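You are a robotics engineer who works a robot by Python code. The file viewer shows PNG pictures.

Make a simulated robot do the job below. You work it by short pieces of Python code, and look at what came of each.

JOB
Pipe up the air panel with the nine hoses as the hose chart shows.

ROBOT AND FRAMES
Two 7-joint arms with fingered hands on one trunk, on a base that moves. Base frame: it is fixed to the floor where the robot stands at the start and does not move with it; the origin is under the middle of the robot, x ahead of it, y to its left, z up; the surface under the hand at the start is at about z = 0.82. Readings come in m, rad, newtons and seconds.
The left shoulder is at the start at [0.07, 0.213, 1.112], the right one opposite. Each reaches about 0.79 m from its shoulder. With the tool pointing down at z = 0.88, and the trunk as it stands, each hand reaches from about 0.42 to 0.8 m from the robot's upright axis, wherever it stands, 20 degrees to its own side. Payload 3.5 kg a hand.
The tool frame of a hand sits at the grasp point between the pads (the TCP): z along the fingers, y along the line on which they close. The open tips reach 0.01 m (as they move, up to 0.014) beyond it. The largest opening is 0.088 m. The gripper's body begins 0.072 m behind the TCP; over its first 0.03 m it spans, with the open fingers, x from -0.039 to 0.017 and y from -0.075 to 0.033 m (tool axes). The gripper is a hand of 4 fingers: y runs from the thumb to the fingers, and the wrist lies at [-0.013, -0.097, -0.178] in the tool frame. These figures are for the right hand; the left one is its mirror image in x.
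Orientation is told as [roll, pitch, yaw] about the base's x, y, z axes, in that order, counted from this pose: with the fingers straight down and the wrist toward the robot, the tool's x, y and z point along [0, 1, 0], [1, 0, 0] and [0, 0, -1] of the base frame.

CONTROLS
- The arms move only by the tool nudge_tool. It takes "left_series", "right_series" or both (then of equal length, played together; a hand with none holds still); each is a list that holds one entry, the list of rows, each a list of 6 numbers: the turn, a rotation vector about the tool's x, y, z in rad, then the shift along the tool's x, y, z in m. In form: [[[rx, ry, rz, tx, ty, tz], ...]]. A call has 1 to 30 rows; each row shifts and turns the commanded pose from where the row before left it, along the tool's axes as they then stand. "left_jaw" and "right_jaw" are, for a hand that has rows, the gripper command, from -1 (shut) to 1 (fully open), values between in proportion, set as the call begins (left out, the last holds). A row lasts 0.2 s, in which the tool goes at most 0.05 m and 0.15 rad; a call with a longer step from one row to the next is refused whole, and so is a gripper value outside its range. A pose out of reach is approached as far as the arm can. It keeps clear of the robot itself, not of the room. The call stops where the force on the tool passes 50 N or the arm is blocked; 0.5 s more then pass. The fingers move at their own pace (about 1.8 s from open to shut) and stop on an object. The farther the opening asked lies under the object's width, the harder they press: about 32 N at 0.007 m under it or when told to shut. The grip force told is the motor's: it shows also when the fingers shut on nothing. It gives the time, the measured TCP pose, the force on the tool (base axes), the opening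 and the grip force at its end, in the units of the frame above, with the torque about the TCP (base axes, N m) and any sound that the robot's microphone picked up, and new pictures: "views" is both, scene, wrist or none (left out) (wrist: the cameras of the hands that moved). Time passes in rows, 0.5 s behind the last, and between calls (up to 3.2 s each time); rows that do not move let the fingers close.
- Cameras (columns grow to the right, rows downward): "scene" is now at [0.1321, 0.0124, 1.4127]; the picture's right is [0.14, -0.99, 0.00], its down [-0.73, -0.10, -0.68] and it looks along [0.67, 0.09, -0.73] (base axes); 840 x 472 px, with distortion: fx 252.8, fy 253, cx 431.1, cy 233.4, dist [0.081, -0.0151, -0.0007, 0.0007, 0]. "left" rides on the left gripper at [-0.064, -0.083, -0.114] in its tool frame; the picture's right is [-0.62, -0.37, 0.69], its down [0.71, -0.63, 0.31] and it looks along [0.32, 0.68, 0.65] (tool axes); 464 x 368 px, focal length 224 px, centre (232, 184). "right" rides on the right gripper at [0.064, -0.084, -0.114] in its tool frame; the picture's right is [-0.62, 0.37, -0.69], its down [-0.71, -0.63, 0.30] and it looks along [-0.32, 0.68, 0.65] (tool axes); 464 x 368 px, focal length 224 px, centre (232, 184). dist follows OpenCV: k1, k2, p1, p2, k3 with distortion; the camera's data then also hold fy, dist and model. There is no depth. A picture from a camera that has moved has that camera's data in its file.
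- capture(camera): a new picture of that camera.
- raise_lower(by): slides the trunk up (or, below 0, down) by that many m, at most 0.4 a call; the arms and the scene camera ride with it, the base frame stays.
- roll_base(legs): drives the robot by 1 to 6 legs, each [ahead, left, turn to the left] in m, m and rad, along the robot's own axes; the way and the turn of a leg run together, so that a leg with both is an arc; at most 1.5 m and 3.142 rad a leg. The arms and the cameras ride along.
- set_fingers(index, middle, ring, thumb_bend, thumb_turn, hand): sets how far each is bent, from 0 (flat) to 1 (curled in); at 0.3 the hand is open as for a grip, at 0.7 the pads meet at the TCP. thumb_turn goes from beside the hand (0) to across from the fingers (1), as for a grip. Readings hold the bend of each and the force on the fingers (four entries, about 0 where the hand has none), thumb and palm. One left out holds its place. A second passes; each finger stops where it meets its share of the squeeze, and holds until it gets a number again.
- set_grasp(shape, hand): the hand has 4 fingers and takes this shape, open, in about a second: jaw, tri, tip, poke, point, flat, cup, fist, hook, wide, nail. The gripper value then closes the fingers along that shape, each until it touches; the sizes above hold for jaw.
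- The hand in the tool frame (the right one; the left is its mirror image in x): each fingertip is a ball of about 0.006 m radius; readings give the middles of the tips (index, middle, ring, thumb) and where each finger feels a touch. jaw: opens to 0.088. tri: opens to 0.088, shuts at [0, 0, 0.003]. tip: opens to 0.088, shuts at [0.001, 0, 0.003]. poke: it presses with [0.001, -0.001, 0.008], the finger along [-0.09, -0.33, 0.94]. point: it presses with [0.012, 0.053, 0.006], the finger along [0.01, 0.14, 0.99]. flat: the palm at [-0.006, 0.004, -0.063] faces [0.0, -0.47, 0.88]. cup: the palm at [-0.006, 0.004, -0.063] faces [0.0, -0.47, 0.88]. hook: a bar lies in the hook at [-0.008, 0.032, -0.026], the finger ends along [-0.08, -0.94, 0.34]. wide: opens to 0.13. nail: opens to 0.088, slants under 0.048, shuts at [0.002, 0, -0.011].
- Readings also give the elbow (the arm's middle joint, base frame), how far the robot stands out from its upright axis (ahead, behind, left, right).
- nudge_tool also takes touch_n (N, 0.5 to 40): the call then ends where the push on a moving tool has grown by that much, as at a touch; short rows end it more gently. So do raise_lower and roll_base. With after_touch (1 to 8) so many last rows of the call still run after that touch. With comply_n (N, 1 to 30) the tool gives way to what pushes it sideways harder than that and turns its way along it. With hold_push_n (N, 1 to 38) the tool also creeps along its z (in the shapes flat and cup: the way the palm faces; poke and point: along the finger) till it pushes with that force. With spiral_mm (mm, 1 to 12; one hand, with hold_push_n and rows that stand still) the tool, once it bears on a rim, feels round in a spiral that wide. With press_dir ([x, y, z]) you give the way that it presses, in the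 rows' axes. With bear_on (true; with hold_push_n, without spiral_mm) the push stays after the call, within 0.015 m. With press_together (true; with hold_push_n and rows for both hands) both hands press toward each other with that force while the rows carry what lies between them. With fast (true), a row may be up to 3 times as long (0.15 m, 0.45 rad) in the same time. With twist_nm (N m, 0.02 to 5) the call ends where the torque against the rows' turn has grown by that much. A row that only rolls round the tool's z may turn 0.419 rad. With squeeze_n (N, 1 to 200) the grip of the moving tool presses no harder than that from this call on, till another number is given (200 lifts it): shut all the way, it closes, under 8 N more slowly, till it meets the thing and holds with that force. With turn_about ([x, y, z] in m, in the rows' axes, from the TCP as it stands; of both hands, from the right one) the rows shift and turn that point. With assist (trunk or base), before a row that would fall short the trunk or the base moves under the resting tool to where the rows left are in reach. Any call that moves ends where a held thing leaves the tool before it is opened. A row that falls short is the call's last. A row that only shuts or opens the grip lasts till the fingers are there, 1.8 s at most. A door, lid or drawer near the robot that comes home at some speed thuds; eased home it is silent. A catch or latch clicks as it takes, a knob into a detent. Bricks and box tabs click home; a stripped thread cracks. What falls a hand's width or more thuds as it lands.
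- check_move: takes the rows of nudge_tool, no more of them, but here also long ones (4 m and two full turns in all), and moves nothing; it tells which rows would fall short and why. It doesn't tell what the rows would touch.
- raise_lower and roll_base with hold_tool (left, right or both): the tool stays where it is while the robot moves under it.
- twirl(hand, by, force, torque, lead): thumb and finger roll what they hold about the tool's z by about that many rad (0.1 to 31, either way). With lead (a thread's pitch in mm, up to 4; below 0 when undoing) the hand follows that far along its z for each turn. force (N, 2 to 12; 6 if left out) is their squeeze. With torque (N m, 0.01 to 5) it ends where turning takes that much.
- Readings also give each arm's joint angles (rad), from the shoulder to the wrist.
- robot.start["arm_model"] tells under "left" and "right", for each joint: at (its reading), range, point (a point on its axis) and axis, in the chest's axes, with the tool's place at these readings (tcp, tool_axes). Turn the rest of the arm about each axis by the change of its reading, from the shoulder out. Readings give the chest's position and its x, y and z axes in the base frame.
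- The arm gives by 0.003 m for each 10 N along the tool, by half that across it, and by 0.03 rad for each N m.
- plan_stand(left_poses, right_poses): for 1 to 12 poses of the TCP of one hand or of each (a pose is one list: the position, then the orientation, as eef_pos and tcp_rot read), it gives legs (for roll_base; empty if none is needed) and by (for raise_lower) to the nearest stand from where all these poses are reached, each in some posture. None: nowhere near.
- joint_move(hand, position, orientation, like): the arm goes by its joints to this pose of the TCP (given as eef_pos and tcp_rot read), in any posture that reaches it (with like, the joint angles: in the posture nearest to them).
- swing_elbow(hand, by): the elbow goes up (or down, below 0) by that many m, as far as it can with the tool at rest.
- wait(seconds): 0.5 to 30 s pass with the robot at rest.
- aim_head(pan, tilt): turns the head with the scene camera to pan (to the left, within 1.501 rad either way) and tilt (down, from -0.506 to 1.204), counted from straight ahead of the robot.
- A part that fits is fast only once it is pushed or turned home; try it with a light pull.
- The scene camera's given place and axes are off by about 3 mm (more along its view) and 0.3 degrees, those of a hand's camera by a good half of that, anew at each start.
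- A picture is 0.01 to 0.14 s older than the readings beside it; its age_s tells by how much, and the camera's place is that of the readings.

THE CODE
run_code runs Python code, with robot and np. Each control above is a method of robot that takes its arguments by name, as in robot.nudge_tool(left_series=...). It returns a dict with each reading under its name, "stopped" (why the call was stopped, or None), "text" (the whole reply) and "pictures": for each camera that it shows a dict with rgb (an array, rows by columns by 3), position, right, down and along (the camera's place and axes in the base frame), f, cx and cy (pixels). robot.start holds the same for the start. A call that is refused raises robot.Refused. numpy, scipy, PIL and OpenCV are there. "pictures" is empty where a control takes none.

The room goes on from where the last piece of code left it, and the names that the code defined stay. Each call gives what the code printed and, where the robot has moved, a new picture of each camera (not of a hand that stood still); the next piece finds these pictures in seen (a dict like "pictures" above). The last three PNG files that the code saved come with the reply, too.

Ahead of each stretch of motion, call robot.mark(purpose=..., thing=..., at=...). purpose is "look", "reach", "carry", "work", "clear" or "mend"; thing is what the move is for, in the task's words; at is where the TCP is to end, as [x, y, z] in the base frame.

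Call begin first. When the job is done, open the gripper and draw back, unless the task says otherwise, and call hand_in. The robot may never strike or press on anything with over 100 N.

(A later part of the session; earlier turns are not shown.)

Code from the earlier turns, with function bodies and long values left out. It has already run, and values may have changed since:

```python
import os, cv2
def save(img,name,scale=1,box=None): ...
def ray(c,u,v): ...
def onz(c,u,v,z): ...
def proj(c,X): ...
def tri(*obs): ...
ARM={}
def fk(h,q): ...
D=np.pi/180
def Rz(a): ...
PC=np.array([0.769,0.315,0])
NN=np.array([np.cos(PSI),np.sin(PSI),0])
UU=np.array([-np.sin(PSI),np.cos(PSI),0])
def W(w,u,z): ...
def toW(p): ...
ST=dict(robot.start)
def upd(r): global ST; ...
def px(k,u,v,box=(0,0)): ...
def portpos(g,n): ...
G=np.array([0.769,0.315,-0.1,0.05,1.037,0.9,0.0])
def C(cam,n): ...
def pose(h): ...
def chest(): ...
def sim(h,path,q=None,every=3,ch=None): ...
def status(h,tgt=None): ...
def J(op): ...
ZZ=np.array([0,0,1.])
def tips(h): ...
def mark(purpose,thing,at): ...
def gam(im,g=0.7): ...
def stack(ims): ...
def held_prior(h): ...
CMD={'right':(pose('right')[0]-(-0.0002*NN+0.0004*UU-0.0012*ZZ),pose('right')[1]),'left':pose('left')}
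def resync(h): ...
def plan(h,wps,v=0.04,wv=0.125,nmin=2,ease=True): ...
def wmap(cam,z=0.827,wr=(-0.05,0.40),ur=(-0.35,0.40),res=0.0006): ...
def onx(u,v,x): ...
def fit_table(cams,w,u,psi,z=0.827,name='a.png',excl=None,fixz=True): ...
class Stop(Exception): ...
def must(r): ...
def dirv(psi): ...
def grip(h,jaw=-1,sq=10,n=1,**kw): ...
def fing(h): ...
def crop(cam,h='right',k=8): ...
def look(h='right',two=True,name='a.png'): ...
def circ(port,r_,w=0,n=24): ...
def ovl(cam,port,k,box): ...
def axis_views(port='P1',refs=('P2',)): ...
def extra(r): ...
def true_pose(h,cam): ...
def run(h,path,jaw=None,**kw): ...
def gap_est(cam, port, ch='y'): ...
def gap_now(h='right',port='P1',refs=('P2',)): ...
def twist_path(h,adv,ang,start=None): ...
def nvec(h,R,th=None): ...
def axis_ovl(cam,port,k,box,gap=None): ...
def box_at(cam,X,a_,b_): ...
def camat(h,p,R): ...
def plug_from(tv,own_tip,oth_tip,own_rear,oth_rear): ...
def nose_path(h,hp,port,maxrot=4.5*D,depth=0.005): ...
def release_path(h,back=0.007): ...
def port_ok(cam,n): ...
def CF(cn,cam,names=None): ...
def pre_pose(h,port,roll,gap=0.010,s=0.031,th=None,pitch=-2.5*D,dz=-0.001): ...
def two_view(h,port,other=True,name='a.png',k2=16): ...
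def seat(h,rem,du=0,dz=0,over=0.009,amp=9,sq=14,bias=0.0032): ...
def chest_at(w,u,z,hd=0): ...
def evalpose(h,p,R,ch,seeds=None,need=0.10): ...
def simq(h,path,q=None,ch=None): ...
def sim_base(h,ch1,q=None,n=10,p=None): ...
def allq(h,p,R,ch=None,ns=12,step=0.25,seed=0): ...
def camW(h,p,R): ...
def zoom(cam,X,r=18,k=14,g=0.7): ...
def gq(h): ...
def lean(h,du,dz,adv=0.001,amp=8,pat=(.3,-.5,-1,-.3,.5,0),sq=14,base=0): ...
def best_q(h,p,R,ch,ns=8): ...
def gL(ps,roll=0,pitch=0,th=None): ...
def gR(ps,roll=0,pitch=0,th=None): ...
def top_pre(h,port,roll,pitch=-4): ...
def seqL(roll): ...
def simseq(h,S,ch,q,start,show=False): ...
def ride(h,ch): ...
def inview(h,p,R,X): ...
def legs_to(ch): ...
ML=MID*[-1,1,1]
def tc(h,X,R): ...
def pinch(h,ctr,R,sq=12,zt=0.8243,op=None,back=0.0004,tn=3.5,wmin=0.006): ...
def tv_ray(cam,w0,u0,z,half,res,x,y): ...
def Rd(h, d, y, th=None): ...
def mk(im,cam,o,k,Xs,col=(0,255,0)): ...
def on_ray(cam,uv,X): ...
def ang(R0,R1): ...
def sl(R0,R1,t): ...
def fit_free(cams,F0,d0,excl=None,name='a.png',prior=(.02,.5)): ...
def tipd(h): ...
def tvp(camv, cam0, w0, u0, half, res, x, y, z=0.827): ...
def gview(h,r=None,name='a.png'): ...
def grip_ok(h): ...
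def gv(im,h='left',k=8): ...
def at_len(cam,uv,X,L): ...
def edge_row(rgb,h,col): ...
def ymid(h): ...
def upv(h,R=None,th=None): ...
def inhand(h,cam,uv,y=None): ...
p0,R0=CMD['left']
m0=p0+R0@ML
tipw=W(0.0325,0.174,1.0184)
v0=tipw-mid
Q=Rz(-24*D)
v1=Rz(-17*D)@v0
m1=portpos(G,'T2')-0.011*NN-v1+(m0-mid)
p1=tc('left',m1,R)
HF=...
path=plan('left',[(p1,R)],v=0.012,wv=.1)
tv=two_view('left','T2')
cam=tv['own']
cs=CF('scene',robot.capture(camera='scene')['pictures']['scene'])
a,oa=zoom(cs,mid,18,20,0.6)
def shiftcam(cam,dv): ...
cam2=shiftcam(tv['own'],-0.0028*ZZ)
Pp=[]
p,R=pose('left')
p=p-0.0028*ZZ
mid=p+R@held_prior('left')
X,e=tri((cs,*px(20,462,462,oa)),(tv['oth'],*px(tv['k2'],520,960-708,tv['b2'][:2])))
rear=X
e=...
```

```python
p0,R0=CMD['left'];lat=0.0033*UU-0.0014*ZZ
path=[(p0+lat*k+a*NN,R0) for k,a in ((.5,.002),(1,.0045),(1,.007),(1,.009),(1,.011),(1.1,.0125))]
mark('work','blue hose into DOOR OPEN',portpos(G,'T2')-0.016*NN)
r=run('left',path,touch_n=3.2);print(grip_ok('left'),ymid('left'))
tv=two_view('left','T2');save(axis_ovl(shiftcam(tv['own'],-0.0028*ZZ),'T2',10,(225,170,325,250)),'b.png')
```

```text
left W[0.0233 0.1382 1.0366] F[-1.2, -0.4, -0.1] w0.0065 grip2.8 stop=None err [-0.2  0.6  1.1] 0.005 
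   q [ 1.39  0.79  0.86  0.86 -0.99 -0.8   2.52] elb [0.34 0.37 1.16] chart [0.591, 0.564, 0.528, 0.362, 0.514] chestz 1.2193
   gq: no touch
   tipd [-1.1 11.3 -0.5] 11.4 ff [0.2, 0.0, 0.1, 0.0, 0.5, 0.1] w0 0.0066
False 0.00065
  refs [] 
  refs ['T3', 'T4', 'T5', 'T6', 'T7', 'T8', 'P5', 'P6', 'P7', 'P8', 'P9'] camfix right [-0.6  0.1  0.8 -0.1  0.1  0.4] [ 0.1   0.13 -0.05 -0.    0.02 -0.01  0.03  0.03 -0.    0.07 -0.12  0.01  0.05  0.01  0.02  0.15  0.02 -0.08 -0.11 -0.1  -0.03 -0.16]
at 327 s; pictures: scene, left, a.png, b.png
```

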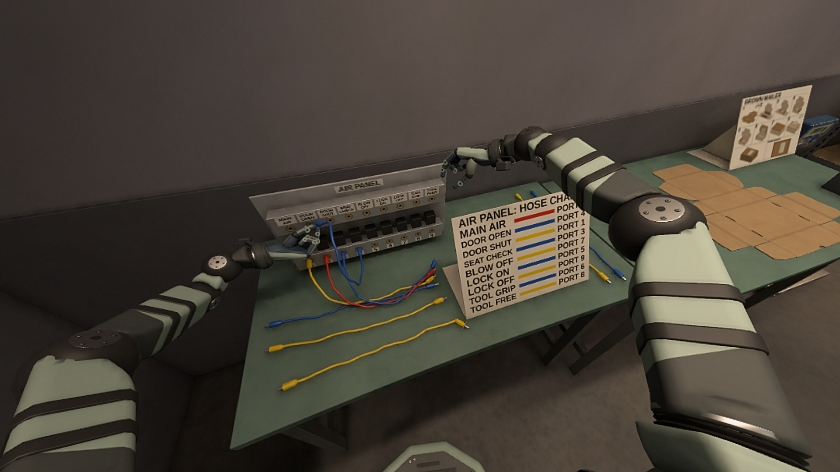

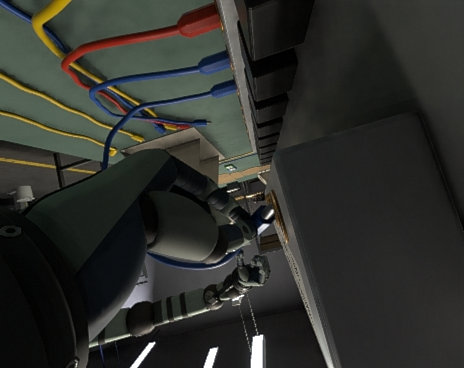

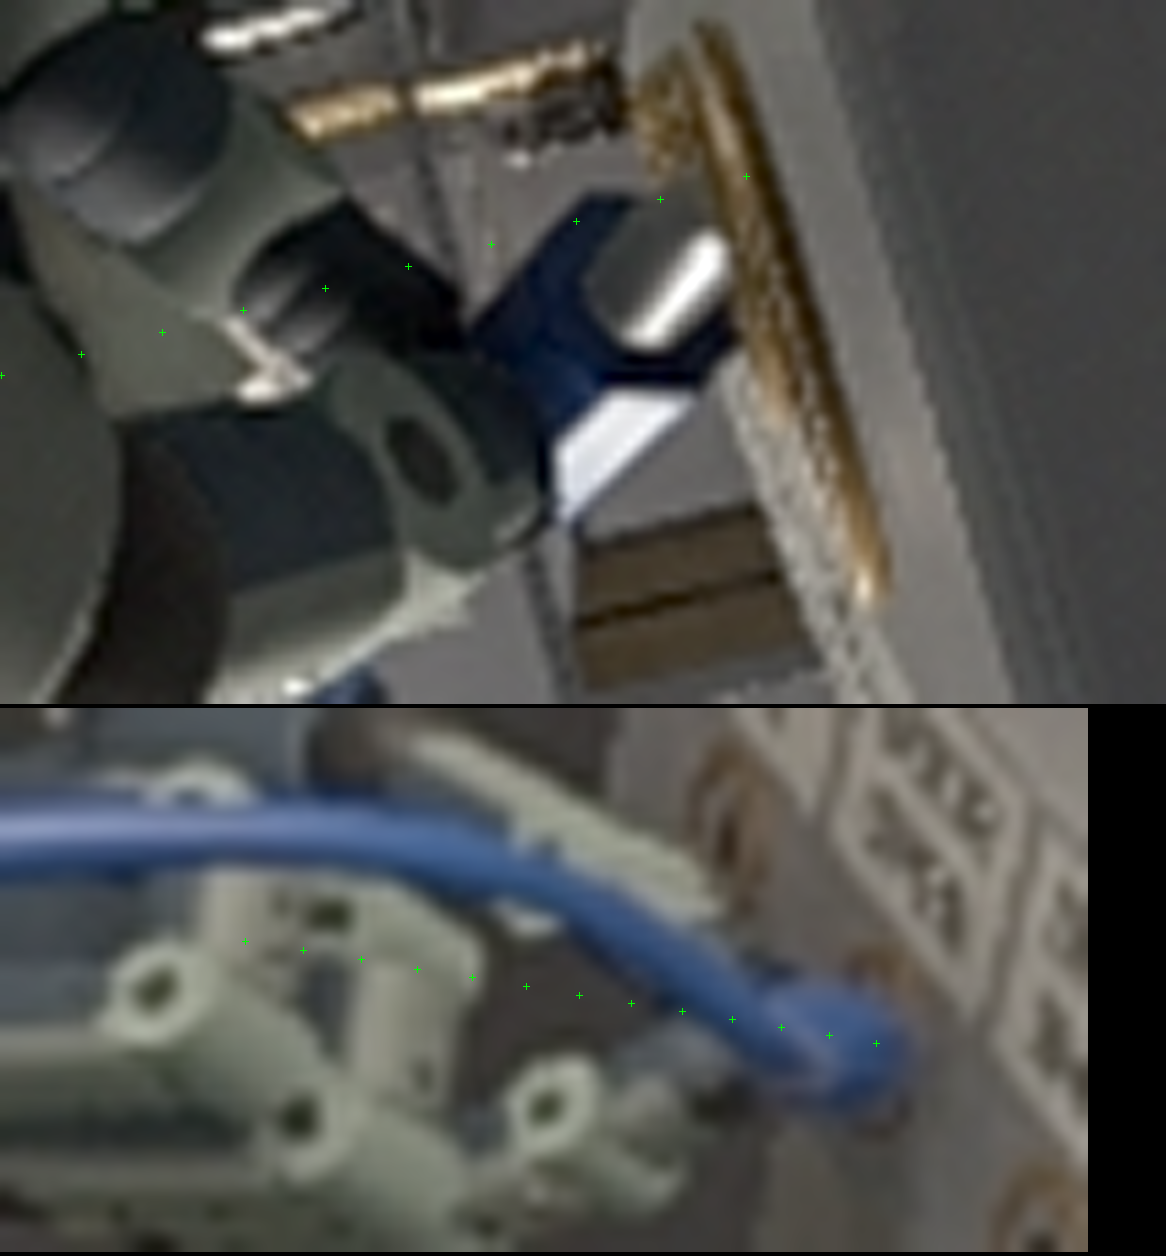

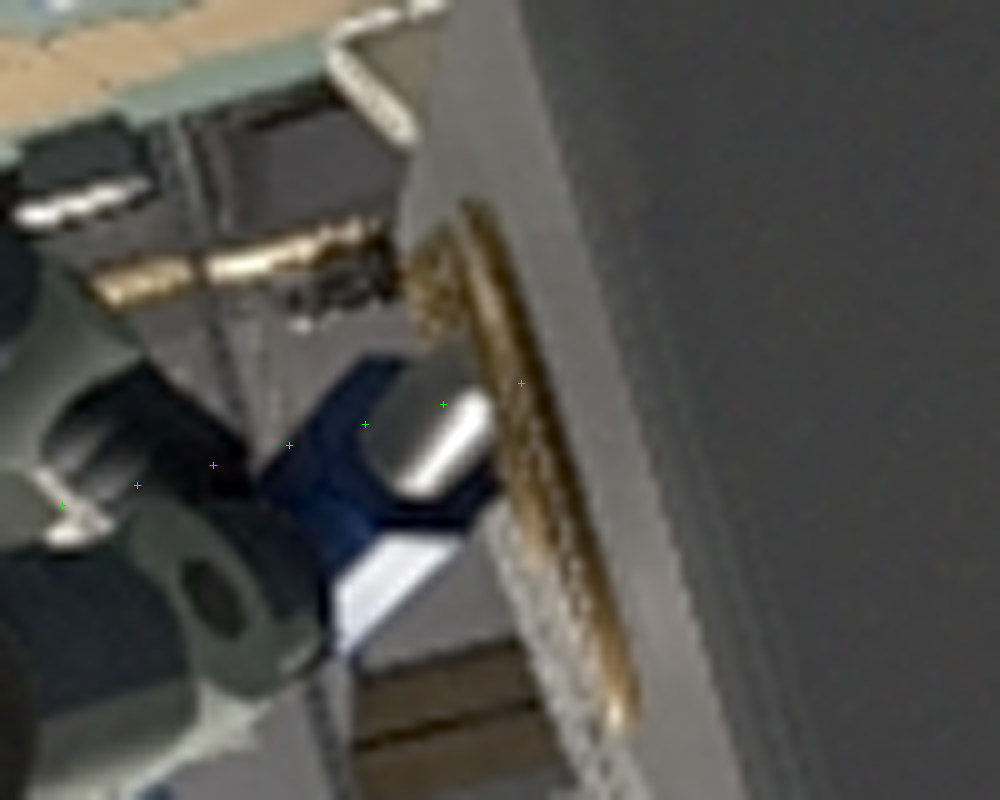

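```python
cs=CF('scene',robot.capture(camera='scene')['pictures']['scene']);cr=CF('right',robot.capture(camera='right')['pictures']['right'])
A=cv2.resize(gam(cs['rgb'][205:290,295:380]),None,fx=8,fy=8,interpolation=cv2.INTER_CUBIC);B=cv2.resize(gam(cr['rgb'][70:240,0:170]),None,fx=4,fy=4,interpolation=cv2.INTER_CUBIC)
save(np.hstack([A,B]),'a.png');print(ST['time'])
```

```text
refs ['T1', 'T4', 'T5', 'T6', 'T7', 'T8', 'T9', 'P5', 'P6', 'P7', 'P8', 'P9'] camfix scene [ 0.   0.1 -0.  -0.8  0.1 -0. ] [-0.02 -0.05  0.02  0.01 -0.04 -0.   -0.02 -0.05 -0.02 -0.08  0.    0.03 -0.03 -0.03  0.04  0.12  0.09  0.   -0.03  0.02  0.12 -0.02 -0.11  0.09]
  refs ['T3', 'T4', 'T5', 'T6', 'T7', 'T8', 'P5', 'P6', 'P7', 'P8', 'P9'] camfix right [-0.6  0.1  0.8 -0.2  0.1  0.3] [ 0.1   0.13 -0.04  0.03  0.01 -0.01  0.04  0.01 -0.01  0.06 -0.11  0.01  0.05  0.01  0.01  0.15  0.03 -0.07 -0.12 -0.1  -0.03 -0.16]
326.8
at 327 s; pictures: a.png
```

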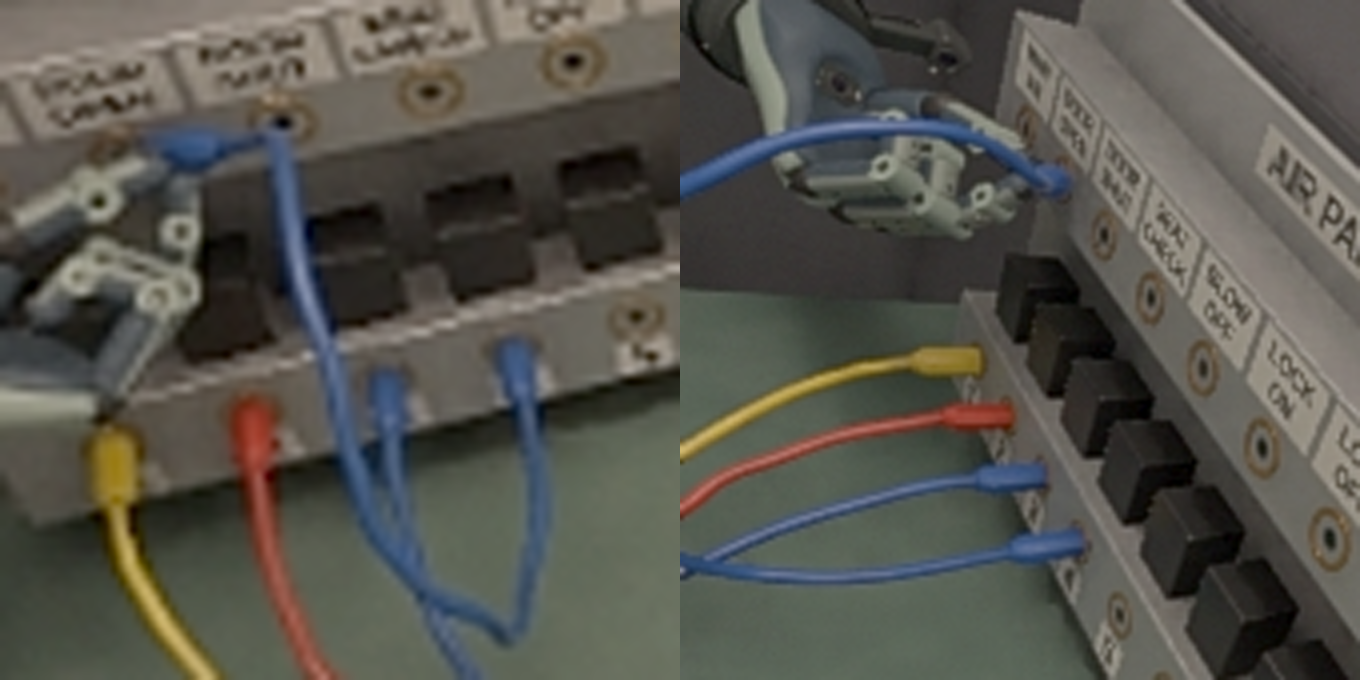

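```python
ps_={k:robot.capture(camera=k)['pictures'][k] for k in ('scene','left','right')}
save(cv2.resize(gam(ps_['scene']['rgb']),None,fx=2,fy=2,interpolation=cv2.INTER_CUBIC),'a.png')
save(np.hstack([cv2.resize(gam(ps_[k]['rgb']),None,fx=2,fy=2,interpolation=cv2.INTER_CUBIC) for k in ('left','right')]),'b.png')
```

```text
at 327 s; pictures: a.png, b.png
```

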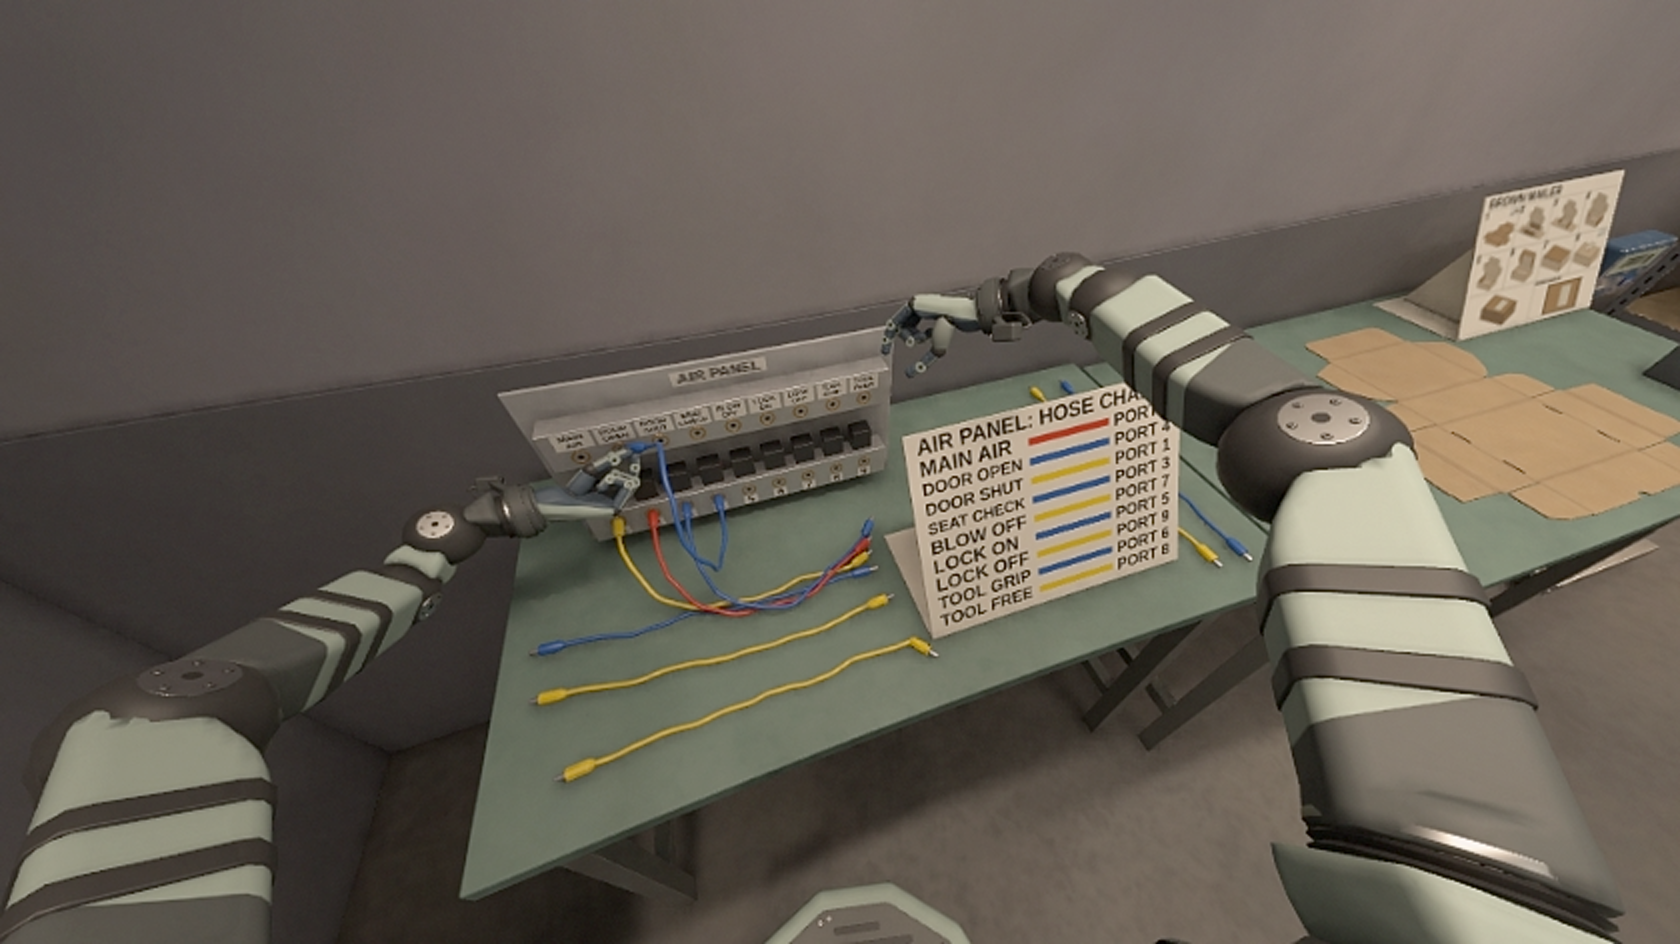

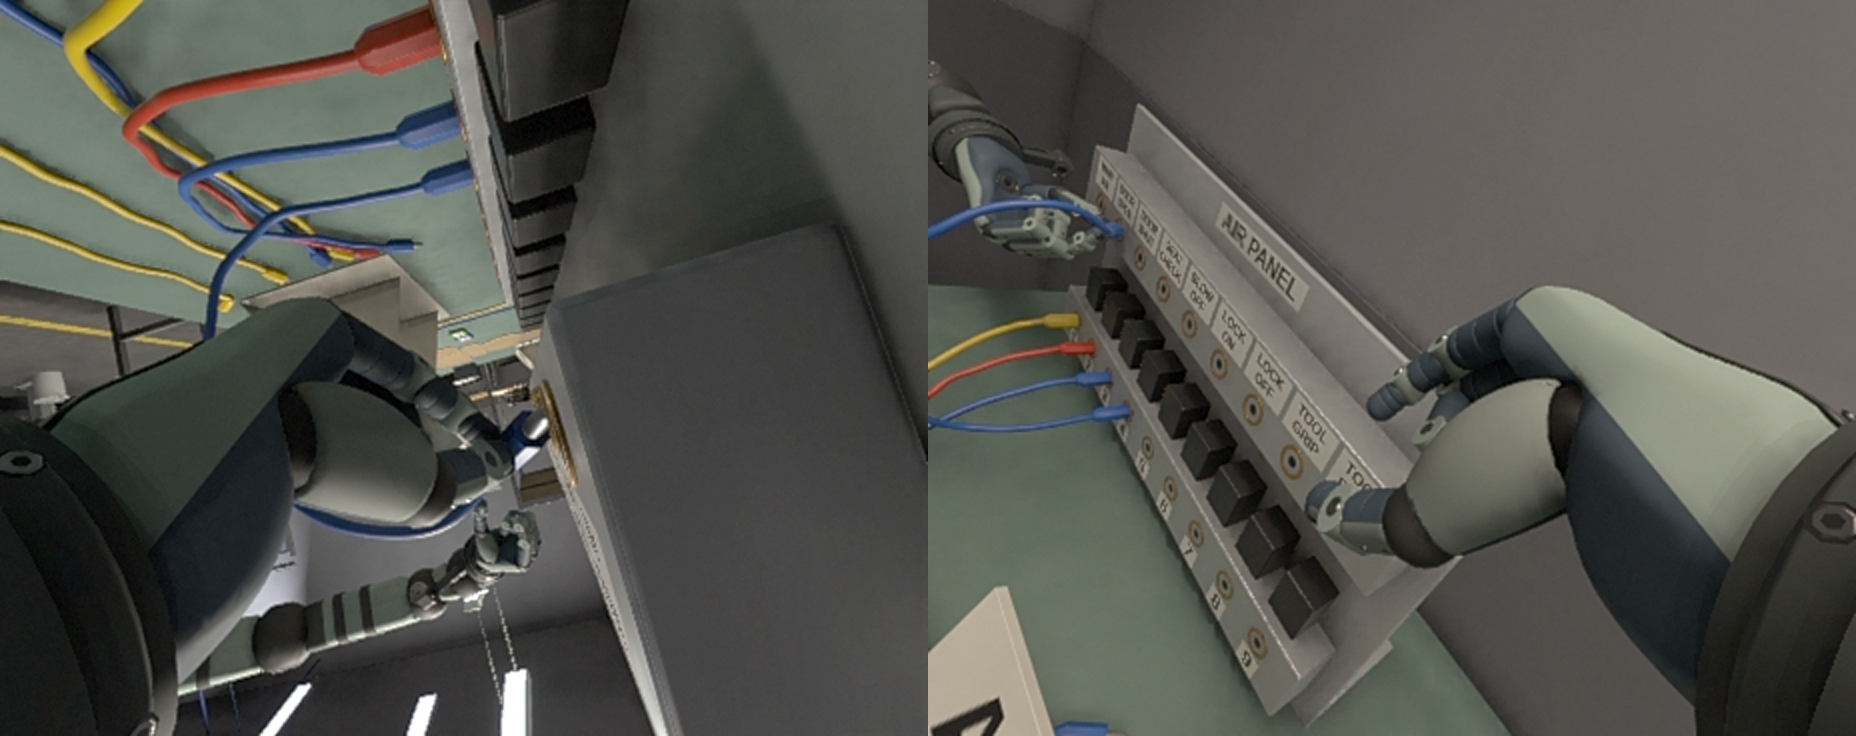

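```python
cs=CF('scene',ps_['scene']);cr=CF('right',ps_['right']);cl=CF('left',ps_['left'])
# epipolar: for right-cam hose points, show the rays' projection in the scene crop
imS=cv2.resize(gam(cs['rgb'][205:290,295:380]),None,fx=10,fy=10,interpolation=cv2.INTER_CUBIC)
imR=cv2.resize(gam(cr['rgb'][70:240,0:170]),None,fx=5,fy=5,interpolation=cv2.INTER_CUBIC)
pts=[((1045-680)/4,185/4),((970-680)/4,138/4),((890-680)/4,125/4),((790-680)/4,138/4),((690-680)/4,180/4)]
for (x,y) in pts:
    o,d=ray(cr,x-.4,70+y-.4)
    P=np.array([o+d*t for t in np.linspace(0.25,0.55,31)])
    mk(imS,cs,(295,205),10,P)
    cv2.drawMarker(imR,(int(x*5),int(y*5)),(0,255,0),0,9,1)
save(np.hstack([imS,imR]),'a.png')
```

```text
  refs ['T1', 'T4', 'T5', 'T6', 'T7', 'T8', 'T9', 'P5', 'P6', 'P7', 'P8', 'P9'] camfix scene [ 0.   0.1 -0.  -0.8  0.1 -0. ] [-0.   -0.04  0.02  0.   -0.04 -0.02 -0.02 -0.05 -0.03 -0.07 -0.    0.02 -0.02 -0.03  0.05  0.12  0.08  0.01 -0.03  0.04  0.11 -0.   -0.1   0.08]
  refs ['T3', 'T4', 'T5', 'T6', 'T7', 'T8', 'P5', 'P6', 'P7', 'P8', 'P9'] camfix right [-0.6  0.1  0.8 -0.1  0.1  0.4] [ 0.09  0.12 -0.05  0.06  0.02 -0.03  0.03  0.03 -0.01  0.07 -0.11  0.01  0.05  0.    0.01  0.12  0.02 -0.07 -0.11 -0.09 -0.03 -0.16]
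  refs []
at 327 s; pictures: a.png
```

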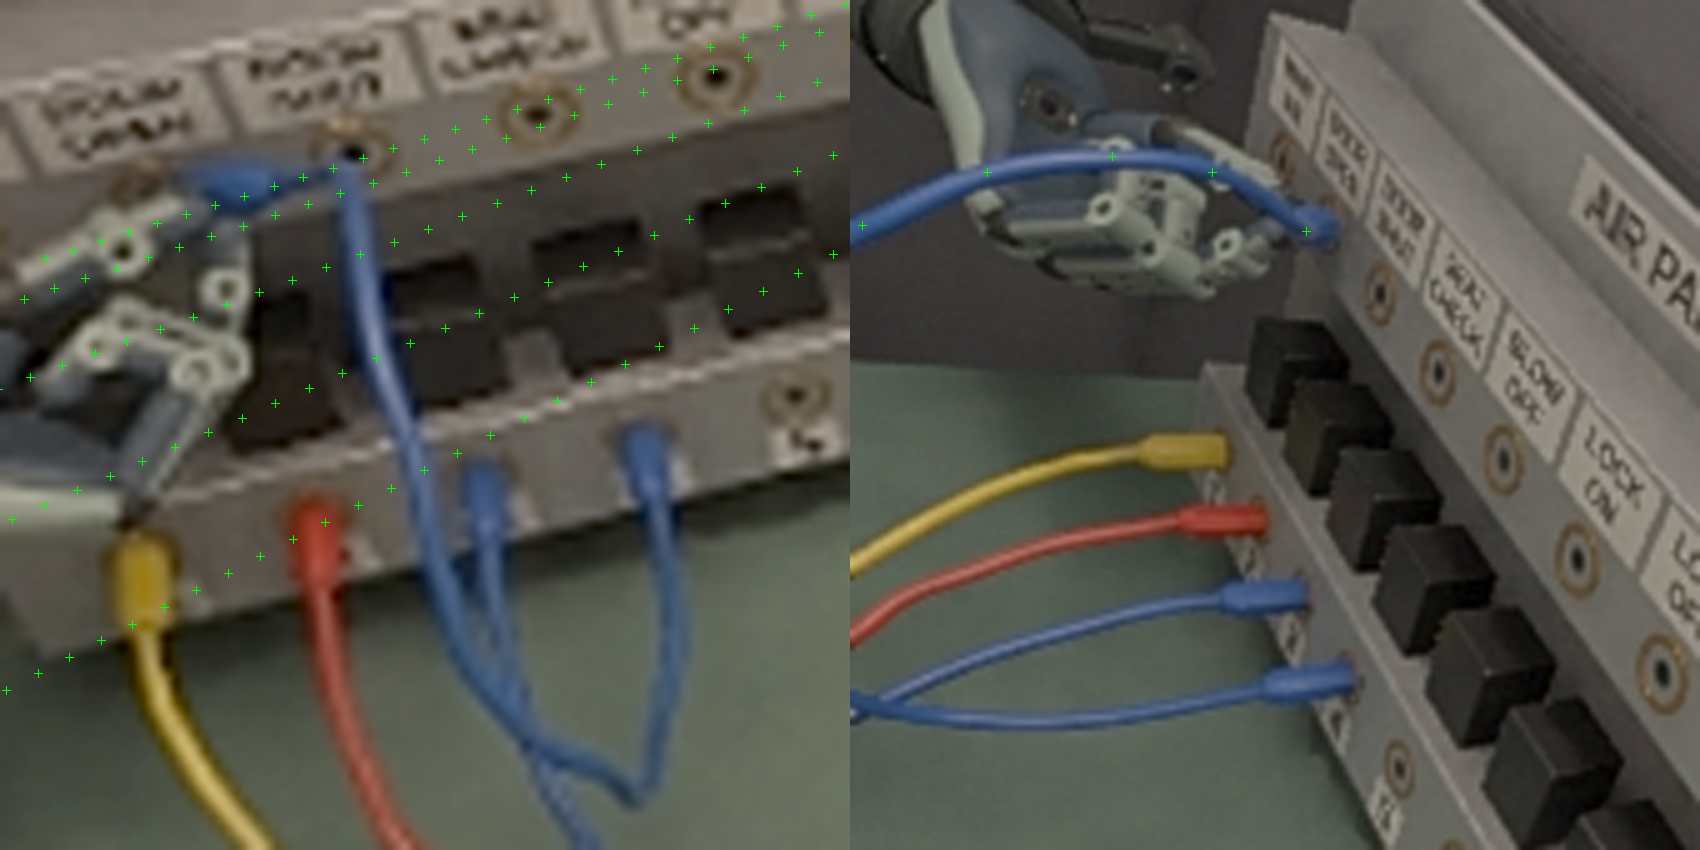

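```python
prs=[((1312,226),(265,183)),((1215,168),(347,188)),((1160,159),(352,218)),((1112,157),(358,255)),((1050,162),(367,303)),((987,175),(382,357)),((862,228),(421,473))]
HP=[]
for a_,b_ in prs:
    X,e=tri((cr,*px(5,a_[0]-850,a_[1],(0,70))),(cs,*px(10,*b_,(295,205))));HP.append(X);print(toW(X),e)
HP=np.array(HP);print(np.cumsum(np.linalg.norm(np.diff(HP,axis=0),axis=1)))
print('left tips',toW(tips('left')));status('left');status('right');print(ST['left_finger forces'])
```

```text
[0.0179 0.12   1.0404] [0.0006, 0.0006]
[0.0571 0.0944 1.0662] [0.0003, 0.0003]
[0.0704 0.0936 1.0667] [0.0004, 0.0004]
[0.0815 0.0936 1.0645] [0.0001, 0.0001]
[0.0946 0.0935 1.06  ] [0.0003, 0.0003]
[0.1074 0.0928 1.0535] [0.0001, 0.0001]
[0.1307 0.0903 1.0347] [0.0002, 0.0002]
[0.0535 0.0668 0.0781 0.0919 0.1063 0.1364]
left tips [[0.0228 0.1333 1.032 ]
 [0.0511 0.1725 1.024 ]
 [0.0653 0.1743 1.0294]
 [0.0205 0.1393 1.0414]]
left W[0.0233 0.1382 1.0366] F[-1.2, -0.4, -0.1] w0.0065 grip2.8 stop=None 
   q [ 1.39  0.79  0.86  0.86 -0.99 -0.8   2.52] elb [0.34 0.37 1.16] chart [0.591, 0.564, 0.528, 0.362, 0.514] chestz 1.2193
right W[ 0.0718 -0.2252  1.1401] F[0.1, -0.3, 0.4] w0.0321 grip0.2 stop=None 
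   q [ 1.82  0.45  1.1   0.77  0.15 -0.92 -1.03] elb [ 0.45 -0.35  1.27] chart [0.351, 0.196, 0.166, 0.099, 0.152] chestz 1.2193
[0.2, 0.0, 0.1, 0.0, 0.5, 0.1]
at 327 s; pictures: none, as the robot has not moved
```

```python
import time
print(np.round(ARM['right']['lim'],2).T);print(np.round(ARM['left']['lim'],2).T)
print([l for l in ST['text'].split('\n') if l.startswith(('trunk','chest','stands','robot'))])
print([l for l in robot.start['text'].split('\n') if 'trunk' in l.lower()][:4])
print('chest W',toW(chest()[0]))
p,R,pts,axs=fk('right',np.array(ST['right_joint angles']));print('last axis in tool',R.T@axs[-1],'pts',np.round(pts,3))
Xh=W(0.075,0.0936,1.066)
for th in (60,75):
  for ro in (45,60,75,90):
    R=gR(0,ro,5,th);print(th,ro,best_q('right',tc('right',Xh,R),R,chest()),camW('right',tc('right',Xh,R),R))
```

```text
[[-1.15 -0.4  -2.57  0.03 -1.47 -2.01 -3.  ]
 [ 2.97  2.57  2.57  2.51  1.47  2.01  3.  ]]
[[-1.15 -0.4  -2.57  0.03 -1.47 -2.01 -3.  ]
 [ 2.97  2.57  2.57  2.51  1.47  2.01  3.  ]]
['trunk travel left (down, up): [-0.782, 0.058]', 'robot x, y, heading: [0.0672, 0.4266, -0.342]', 'stands out: [0.736, 0.265, 0.504, 0.386]', 'chest position: [0.0749, 0.4285, 1.2193]', 'chest axes: [[0.9434, -0.3316, -0.0041], [0.3316, 0.9434, -0.0006], [0.0041, -0.0008, 1.0]]']
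['trunk travel left (down, up): [-0.675, 0.165]']
chest W [0.7085 0.0377 1.2193]
last axis in tool [0.     0.6018 0.7986] pts [[ 0.067 -0.146  0.   ]
 [ 0.067 -0.214  0.   ]
 [ 0.145 -0.252  0.02 ]
 [ 0.339 -0.318  0.055]
 [ 0.561 -0.288  0.049]
 [ 0.63  -0.274  0.033]
 [ 0.65  -0.229  0.009]]
60 45 None [0.0916 0.0583 1.2181]
60 60 (array([ 1.75, -0.26,  1.46,  0.78,  1.01, -0.06,  1.28]), 0.14, 0.249) [0.0904 0.0199 1.2038]
60 75 (array([ 1.67, -0.07,  1.47,  1.  ,  0.77, -0.1 ,  1.37]), 0.33, 0.203) [ 0.0883 -0.0134  1.1801]
60 90 (array([ 1.71,  0.01,  1.15,  1.12,  0.24, -0.24,  1.68]), 0.42, 0.157) [ 0.0855 -0.0395  1.1486]
75 45 None [0.0569 0.0609 1.2185]
75 60 None [0.0558 0.0231 1.205 ]
75 75 (array([ 1.81, -0.2 ,  0.99,  0.76,  0.39, -0.68,  1.52]), 0.2, 0.188) [ 0.0538 -0.0099  1.1821]
75 90 (array([ 1.66, -0.08,  1.15,  0.79,  0.27, -0.67,  1.45]), 0.32, 0.138) [ 0.0511 -0.0358  1.1516]
at 327 s; pictures: none, as the robot has not moved
```

```python
t0=time.time()
Xt=portpos(G,'T2')-0.016*NN
for (w,u,hd) in [(0.708,0.038,-14),(0.69,0.12,0),(0.69,0.17,5),(0.66,0.1,15),(0.66,0.15,25),(0.66,0.05,25)]:
    ch=chest_at(w,u,1.26,hd*D);o=[]
    for th,ro in ((75,60),(75,80),(75,95)):
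        R=gR(0,ro,0,th);b=best_q('right',tc('right',Xt,R),R,ch,ns=5);o.append(None if b is None else (b[1],b[2]))
    ch=chest_at(w,u,1.2,hd*D);R=gR(110,0,0,77);b=best_q('right',tc('right',W(0.27,0.31,0.827),R),R,ch,ns=5)
    print(w,u,hd,o,'pick',b,round(time.time()-t0))
```

```text
0.708 0.038 -14 [None, None, None] pick None 1
0.69 0.12 0 [(0.31, 0.273), (0.42, 0.178), (0.41, 0.122)] pick (array([ 0.82, -0.06,  1.88,  1.44,  0.72,  1.08, -1.28]), 0.34, 0.23) 1
0.69 0.17 5 [(0.4, 0.262), (0.43, 0.179), (0.41, 0.121)] pick (array([ 1.51,  0.03,  1.1 ,  1.7 ,  0.72,  0.71, -0.26]), 0.44, 0.269) 2
0.66 0.1 15 [(0.41, 0.271), (0.45, 0.194), (0.52, 0.135)] pick (array([ 1.41,  0.  ,  1.22,  1.66,  0.97,  0.83, -0.06]), 0.41, 0.244) 3
0.66 0.15 25 [(0.43, 0.279), (0.41, 0.198), (0.46, 0.135)] pick (array([1.73, 0.08, 0.79, 2.01, 0.84, 0.83, 0.42]), 0.48, 0.342) 3
0.66 0.05 25 [(0.4, 0.274), (0.41, 0.205), (0.51, 0.141)] pick (array([1.4 , 0.04, 1.27, 1.61, 1.07, 0.84, 0.05]), 0.4, 0.245) 4
at 327 s; pictures: none, as the robot has not moved
```

```python
TRI=np.array([-0.002,0,0.003])
def tct(h,X,R,m=None): return np.array(X)-R@((TRI if m is None else m)*[1 if h=='right' else -1,1,1])
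resync('right');resync('left')
Rh=gR(0,80,0,62);Xh=W(0.072,0.0936,1.0665);ph=tct('right',Xh,Rh)
nv=nvec('right',Rh,62*D)
p0,R0=CMD['right'];print('turn',ang(R0,Rh)/D)
wpsA=[(W(0.10,-0.10,1.14),sl(R0,Rh,0.6)),(ph+0.04*nv+0.01*-NN,Rh)]
pathA=plan('right',wpsA,v=0.045,wv=0.14);q=sim('right',pathA,every=2)
for p,R in pathA[::2]: print(toW(p),camW('right',p,R))
q2=sim('right',[(ph,Rh)],q,every=1)
pl,Rl=CMD['left'];print('left cam',camW('left',pl,Rl),'wrist',toW(pl+Rl@np.array([.013,-.097,-.178])),'z',toW(PC+Rl[:,2]),'y',toW(PC+Rl[:,1]))
```

```text
turn 144.0772803072513
1 [ 1.83  0.48  1.15  0.86  0.25 -0.83 -0.89] e0.000 m0.82 elb [ 0.46 -0.36  1.28] chart [0.357, 0.202, 0.165, 0.095, 0.161]
3 [ 1.83  0.51  1.22  0.98  0.37 -0.7  -0.69] e0.000 m0.91 elb [ 0.46 -0.36  1.28] chart [0.365, 0.21, 0.165, 0.09, 0.173]
5 [ 1.83  0.53  1.29  1.08  0.48 -0.58 -0.46] e0.000 m0.93 elb [ 0.47 -0.37  1.28] chart [0.367, 0.217, 0.166, 0.087, 0.182]
7 [ 1.81  0.52  1.37  1.16  0.59 -0.48 -0.21] e0.000 m0.88 elb [ 0.46 -0.37  1.28] chart [0.365, 0.223, 0.168, 0.09, 0.189]
9 [ 1.8   0.5   1.44  1.21  0.68 -0.39  0.05] e0.000 m0.78 elb [ 0.46 -0.36  1.28] chart [0.359, 0.228, 0.17, 0.098, 0.194]
11 [ 1.78  0.46  1.51  1.25  0.78 -0.32  0.33] e0.000 m0.69 elb [ 0.45 -0.35  1.27] chart [0.351, 0.233, 0.173, 0.111, 0.197]
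13 [ 1.74  0.38  1.57  1.24  0.85 -0.26  0.6 ] e0.000 m0.62 elb [ 0.44 -0.33  1.27] chart [0.336, 0.228, 0.167, 0.124, 0.192]
15 [ 1.68  0.27  1.63  1.19  0.89 -0.21  0.86] e0.000 m0.57 elb [ 0.42 -0.3   1.25] chart [0.315, 0.212, 0.156, 0.137, 0.182]
17 [ 1.62  0.13  1.67  1.07  0.92 -0.17  1.08] e0.000 m0.53 elb [ 0.41 -0.26  1.24] chart [0.294, 0.197, 0.155, 0.152, 0.178]
19 [ 1.59  0.03  1.68  0.96  0.93 -0.17  1.2 ] e0.000 m0.43 elb [ 0.4  -0.23  1.23] chart [0.284, 0.193, 0.162, 0.162, 0.181]
[ 0.0742 -0.2218  1.1401] [ 0.185  -0.2751  1.2351]
[ 0.0818 -0.2064  1.1401] [ 0.1814 -0.2548  1.2491]
[ 0.0876 -0.1867  1.1401] [ 0.1732 -0.2338  1.261 ]
[ 0.0921 -0.1636  1.1401] [ 0.1618 -0.2128  1.27  ]
[ 0.0958 -0.1377  1.14  ] [ 0.1487 -0.1925  1.2755]
[ 0.099  -0.1097  1.14  ] [ 0.1356 -0.1731  1.2771]
[ 0.1007 -0.0789  1.1369] [ 0.1227 -0.1532  1.2716]
[ 0.0976 -0.0415  1.1226] [ 0.1075 -0.1284  1.251 ]
[0.0909 0.001  1.1007] [ 0.0923 -0.0992  1.2195]
[0.0832 0.0424 1.0784] [ 0.0806 -0.0695  1.1862]
0 [ 1.6  -0.13  1.64  0.77  0.9  -0.21  1.18] e0.000 m0.27 elb [ 0.4  -0.19  1.23] chart [0.281, 0.205, 0.188, 0.188, 0.213]
left cam [0.0062 0.292  1.0221] wrist [0.0985 0.3268 1.0437] z [-0.504  -0.7586  0.413 ] y [ 0.26   -0.5893 -0.765 ]
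at 327 s; pictures: none, as the robot has not moved
```

```python
mark('mend','blue hose for DOOR OPEN (take it before the pinned plug falls)',ph)
r=upd(robot.set_grasp(shape='tri',hand='right'));print(ST['right_fingertips'],ST['right_width']);resync('right')
wpsA=[(W(0.10,-0.10,1.14),sl(R0,Rh,0.6)),(ph+0.028*nv,Rh)]
r=must(run('right',plan('right',wpsA,v=0.045,wv=0.14),jaw=J(0.028),views='both'));print(ST['right_fingertips']);status('left')
cr=CF('right',r['pictures']['right']);cs=CF('scene',r['pictures']['scene'])
imR=cv2.resize(gam(cr['rgb']),None,fx=3,fy=3,interpolation=cv2.INTER_CUBIC);mk(imR,cr,(0,0),3,HP);mk(imR,cr,(0,0),3,tips('right'),(255,0,0))
imS=cv2.resize(gam(cs['rgb'][195:290,290:385]),None,fx=9,fy=9,interpolation=cv2.INTER_CUBIC);mk(imS,cs,(290,195),9,HP);mk(imS,cs,(290,195),9,tips('right'),(255,0,0))
save(imR,'a.png');save(imS,'b.png')
```

```text
[[0.0074, 0.0464, 0.0035], [-0.0087, 0.0461, 0.0038], [-0.0205, -0.0061, -0.046], [-0.0001, -0.0488, 0.0015]] 0.08
right W[0.0711 0.0627 1.0722] F[-0.4, -0.6, -0.4] w0.0288 grip0.0 stop=None err [-0.6  0.2  0.2] 0.006 
   q [ 1.6  -0.02  1.65  0.88  0.9  -0.2   1.19] elb [ 0.4  -0.22  1.23] chart [0.284, 0.197, 0.17, 0.17, 0.193] chestz 1.2206
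[[0.0076, 0.0198, 0.003], [-0.0065, 0.02, 0.0028], [-0.0205, -0.0061, -0.046], [0.0, -0.0211, 0.0018]]
left W[0.0235 0.1385 1.0366] F[-0.6, -0.2, 0.1] w0.0000 grip2.9 stop=None 
   q [ 1.39  0.79  0.86  0.86 -0.99 -0.8   2.52] elb [0.34 0.37 1.16] chart [0.591, 0.564, 0.528, 0.362, 0.514] chestz 1.2206
  refs ['T1', 'T3', 'T4', 'T5', 'P5'] camfix right [-1.4  0.1 -0.2  0.2 -0.4 -1.5] [ 0.21 -0.   -0.07  0.01 -0.1  -0.02 -0.13  0.01  0.05  0.03]
  refs ['T1', 'P5', 'P6', 'P7', 'P8', 'P9'] camfix scene [ 0.   0.1 -0.1 -0.9  0.2  0.2] [-0.02 -0.05  0.02  0.08 -0.07 -0.02  0.01  0.01  0.02 -0.05  0.07  0.08]
at 333 s; pictures: scene, right, left, a.png, b.png
```

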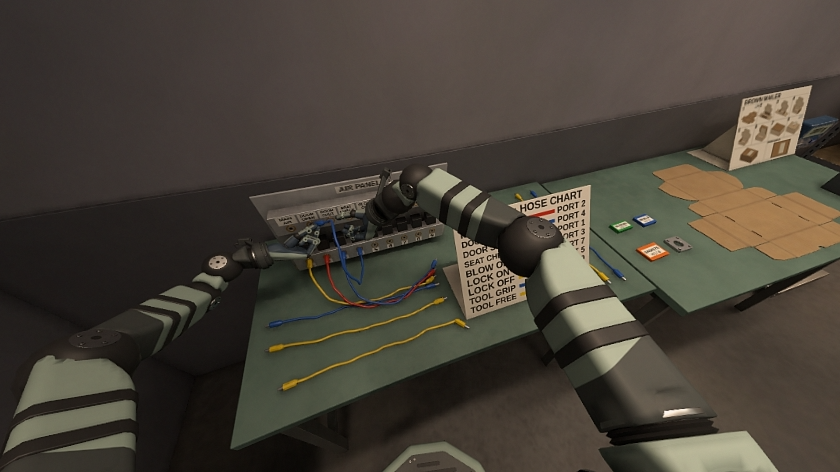

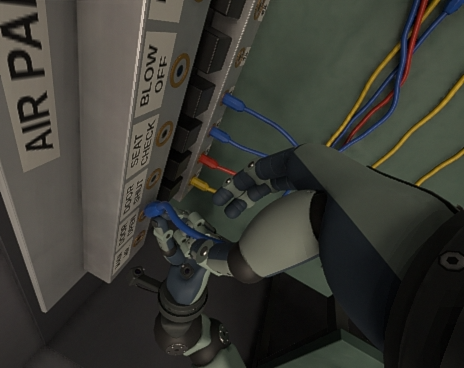

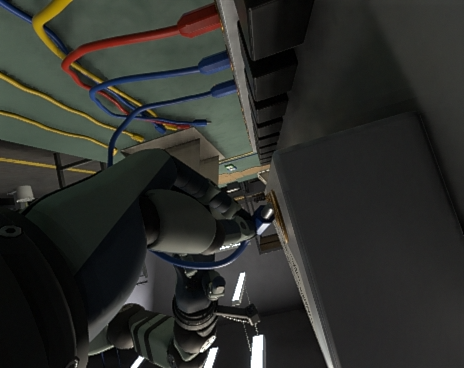

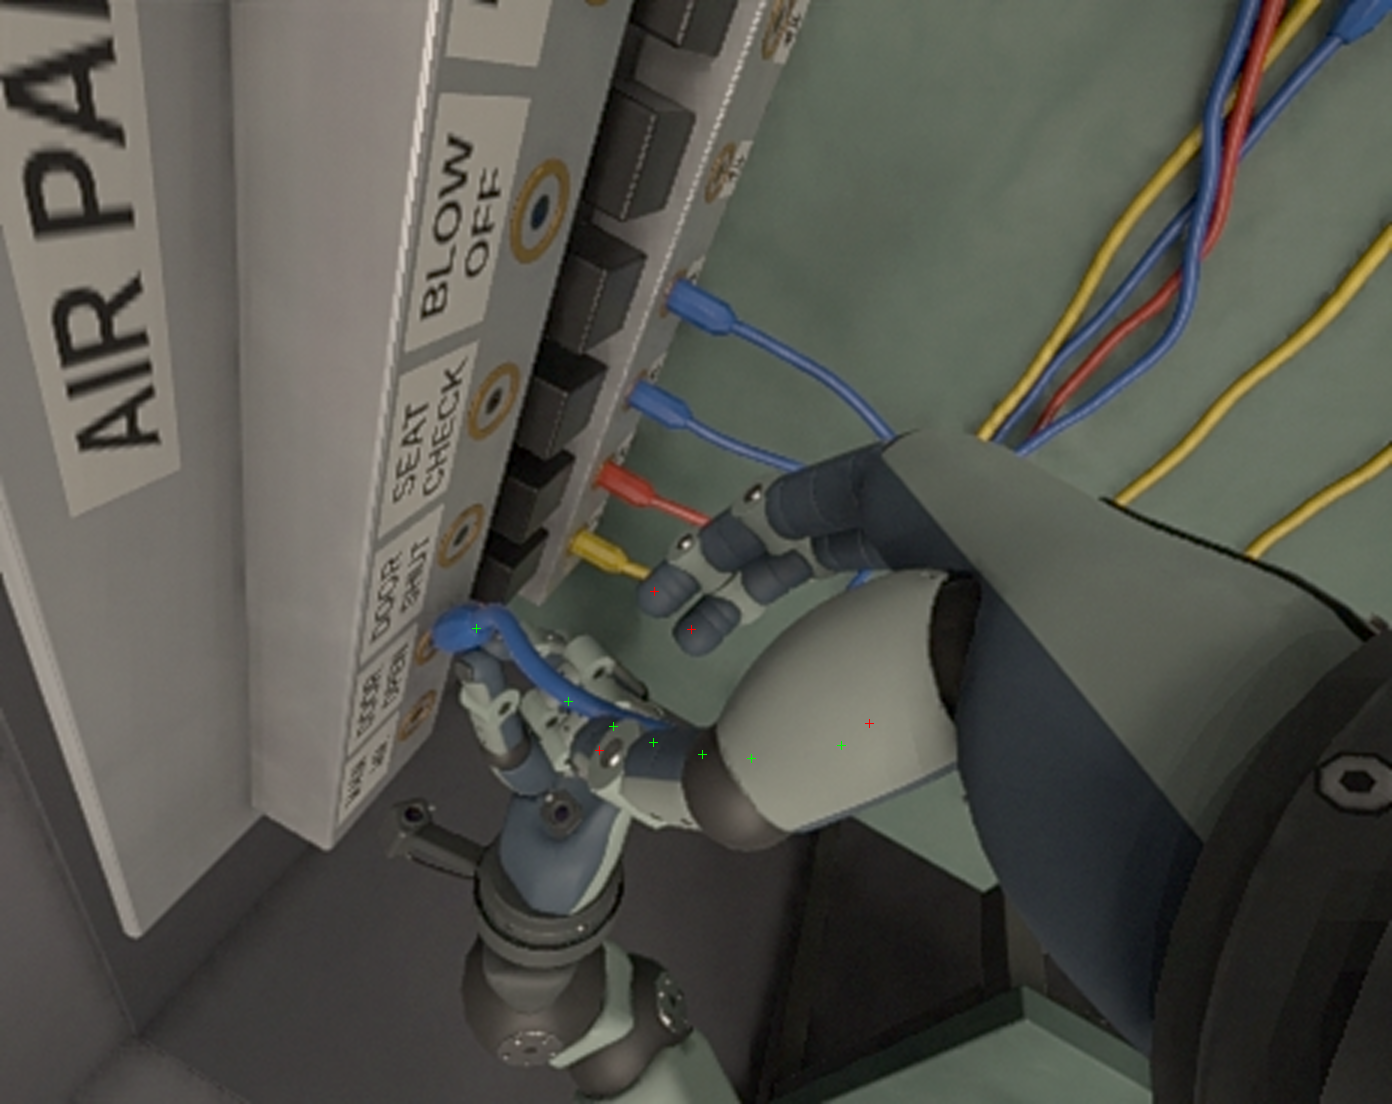

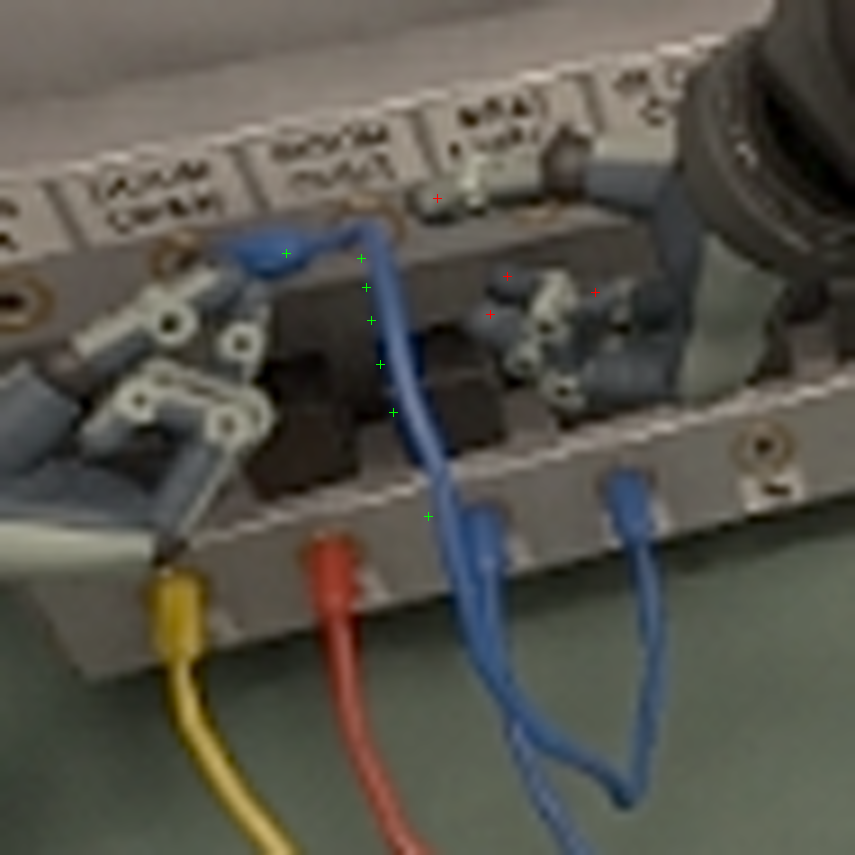

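```python
def curve_match(cA,ptsA,cB,ptsB):
    # for each point in A, the nearest-ray point along polyline B
    B=np.array(ptsB,float);t=np.linspace(0,len(B)-1,40*len(B));Bd=np.stack([np.interp(t,np.arange(len(B)),B[:,i]) for i in (0,1)],1);out=[]
    for a_ in ptsA:
        res=[tri((cA,*a_),(cB,*b_)) for b_ in Bd];i=int(np.argmin([np.linalg.norm(np.cross(x[0]-cA['position'],ray(cA,*a_)[1])) for x in res]));out.append(res[i][0]);print(toW(res[i][0]),res[i][1])
    return np.array(out)
A_=[px(3,*p) for p in [(520,645),(540,672),(570,695),(600,708),(630,718),(660,727)]]
B_=[px(9,*p,(290,195)) for p in [(330,240),(372,232),(380,260),(388,300),(396,340),(405,390),(420,435),(440,480),(455,550)]]
HP2=curve_match(cr,A_,cs,B_)
cl=C(seen['left'],'left');imL=cv2.resize(gam(cl['rgb'][180:300,130:300],0.5),None,fx=6,fy=6,interpolation=cv2.INTER_CUBIC);mk(imL,cl,(130,180),6,HP2);mk(imL,cl,(130,180),6,tips('right'),(255,0,0));save(imL,'a.png')
print(toW(tips('right')))
```

```text
[0.038  0.0942 1.0585] [0.0, 0.0]
[0.0473 0.0907 1.0656] [0.0, 0.0]
[0.0571 0.0895 1.068 ] [0.0, 0.0]
[0.0654 0.0889 1.0673] [0.0, 0.0]
[0.0732 0.0887 1.0655] [0.0, 0.0]
[0.081  0.0886 1.0634] [0.0, 0.0]
[[0.0628 0.0584 1.0529]
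 [0.0754 0.0646 1.0515]
 [0.1107 0.0331 1.0834]
 [0.0703 0.0679 1.0927]]
at 333 s; pictures: a.png
```

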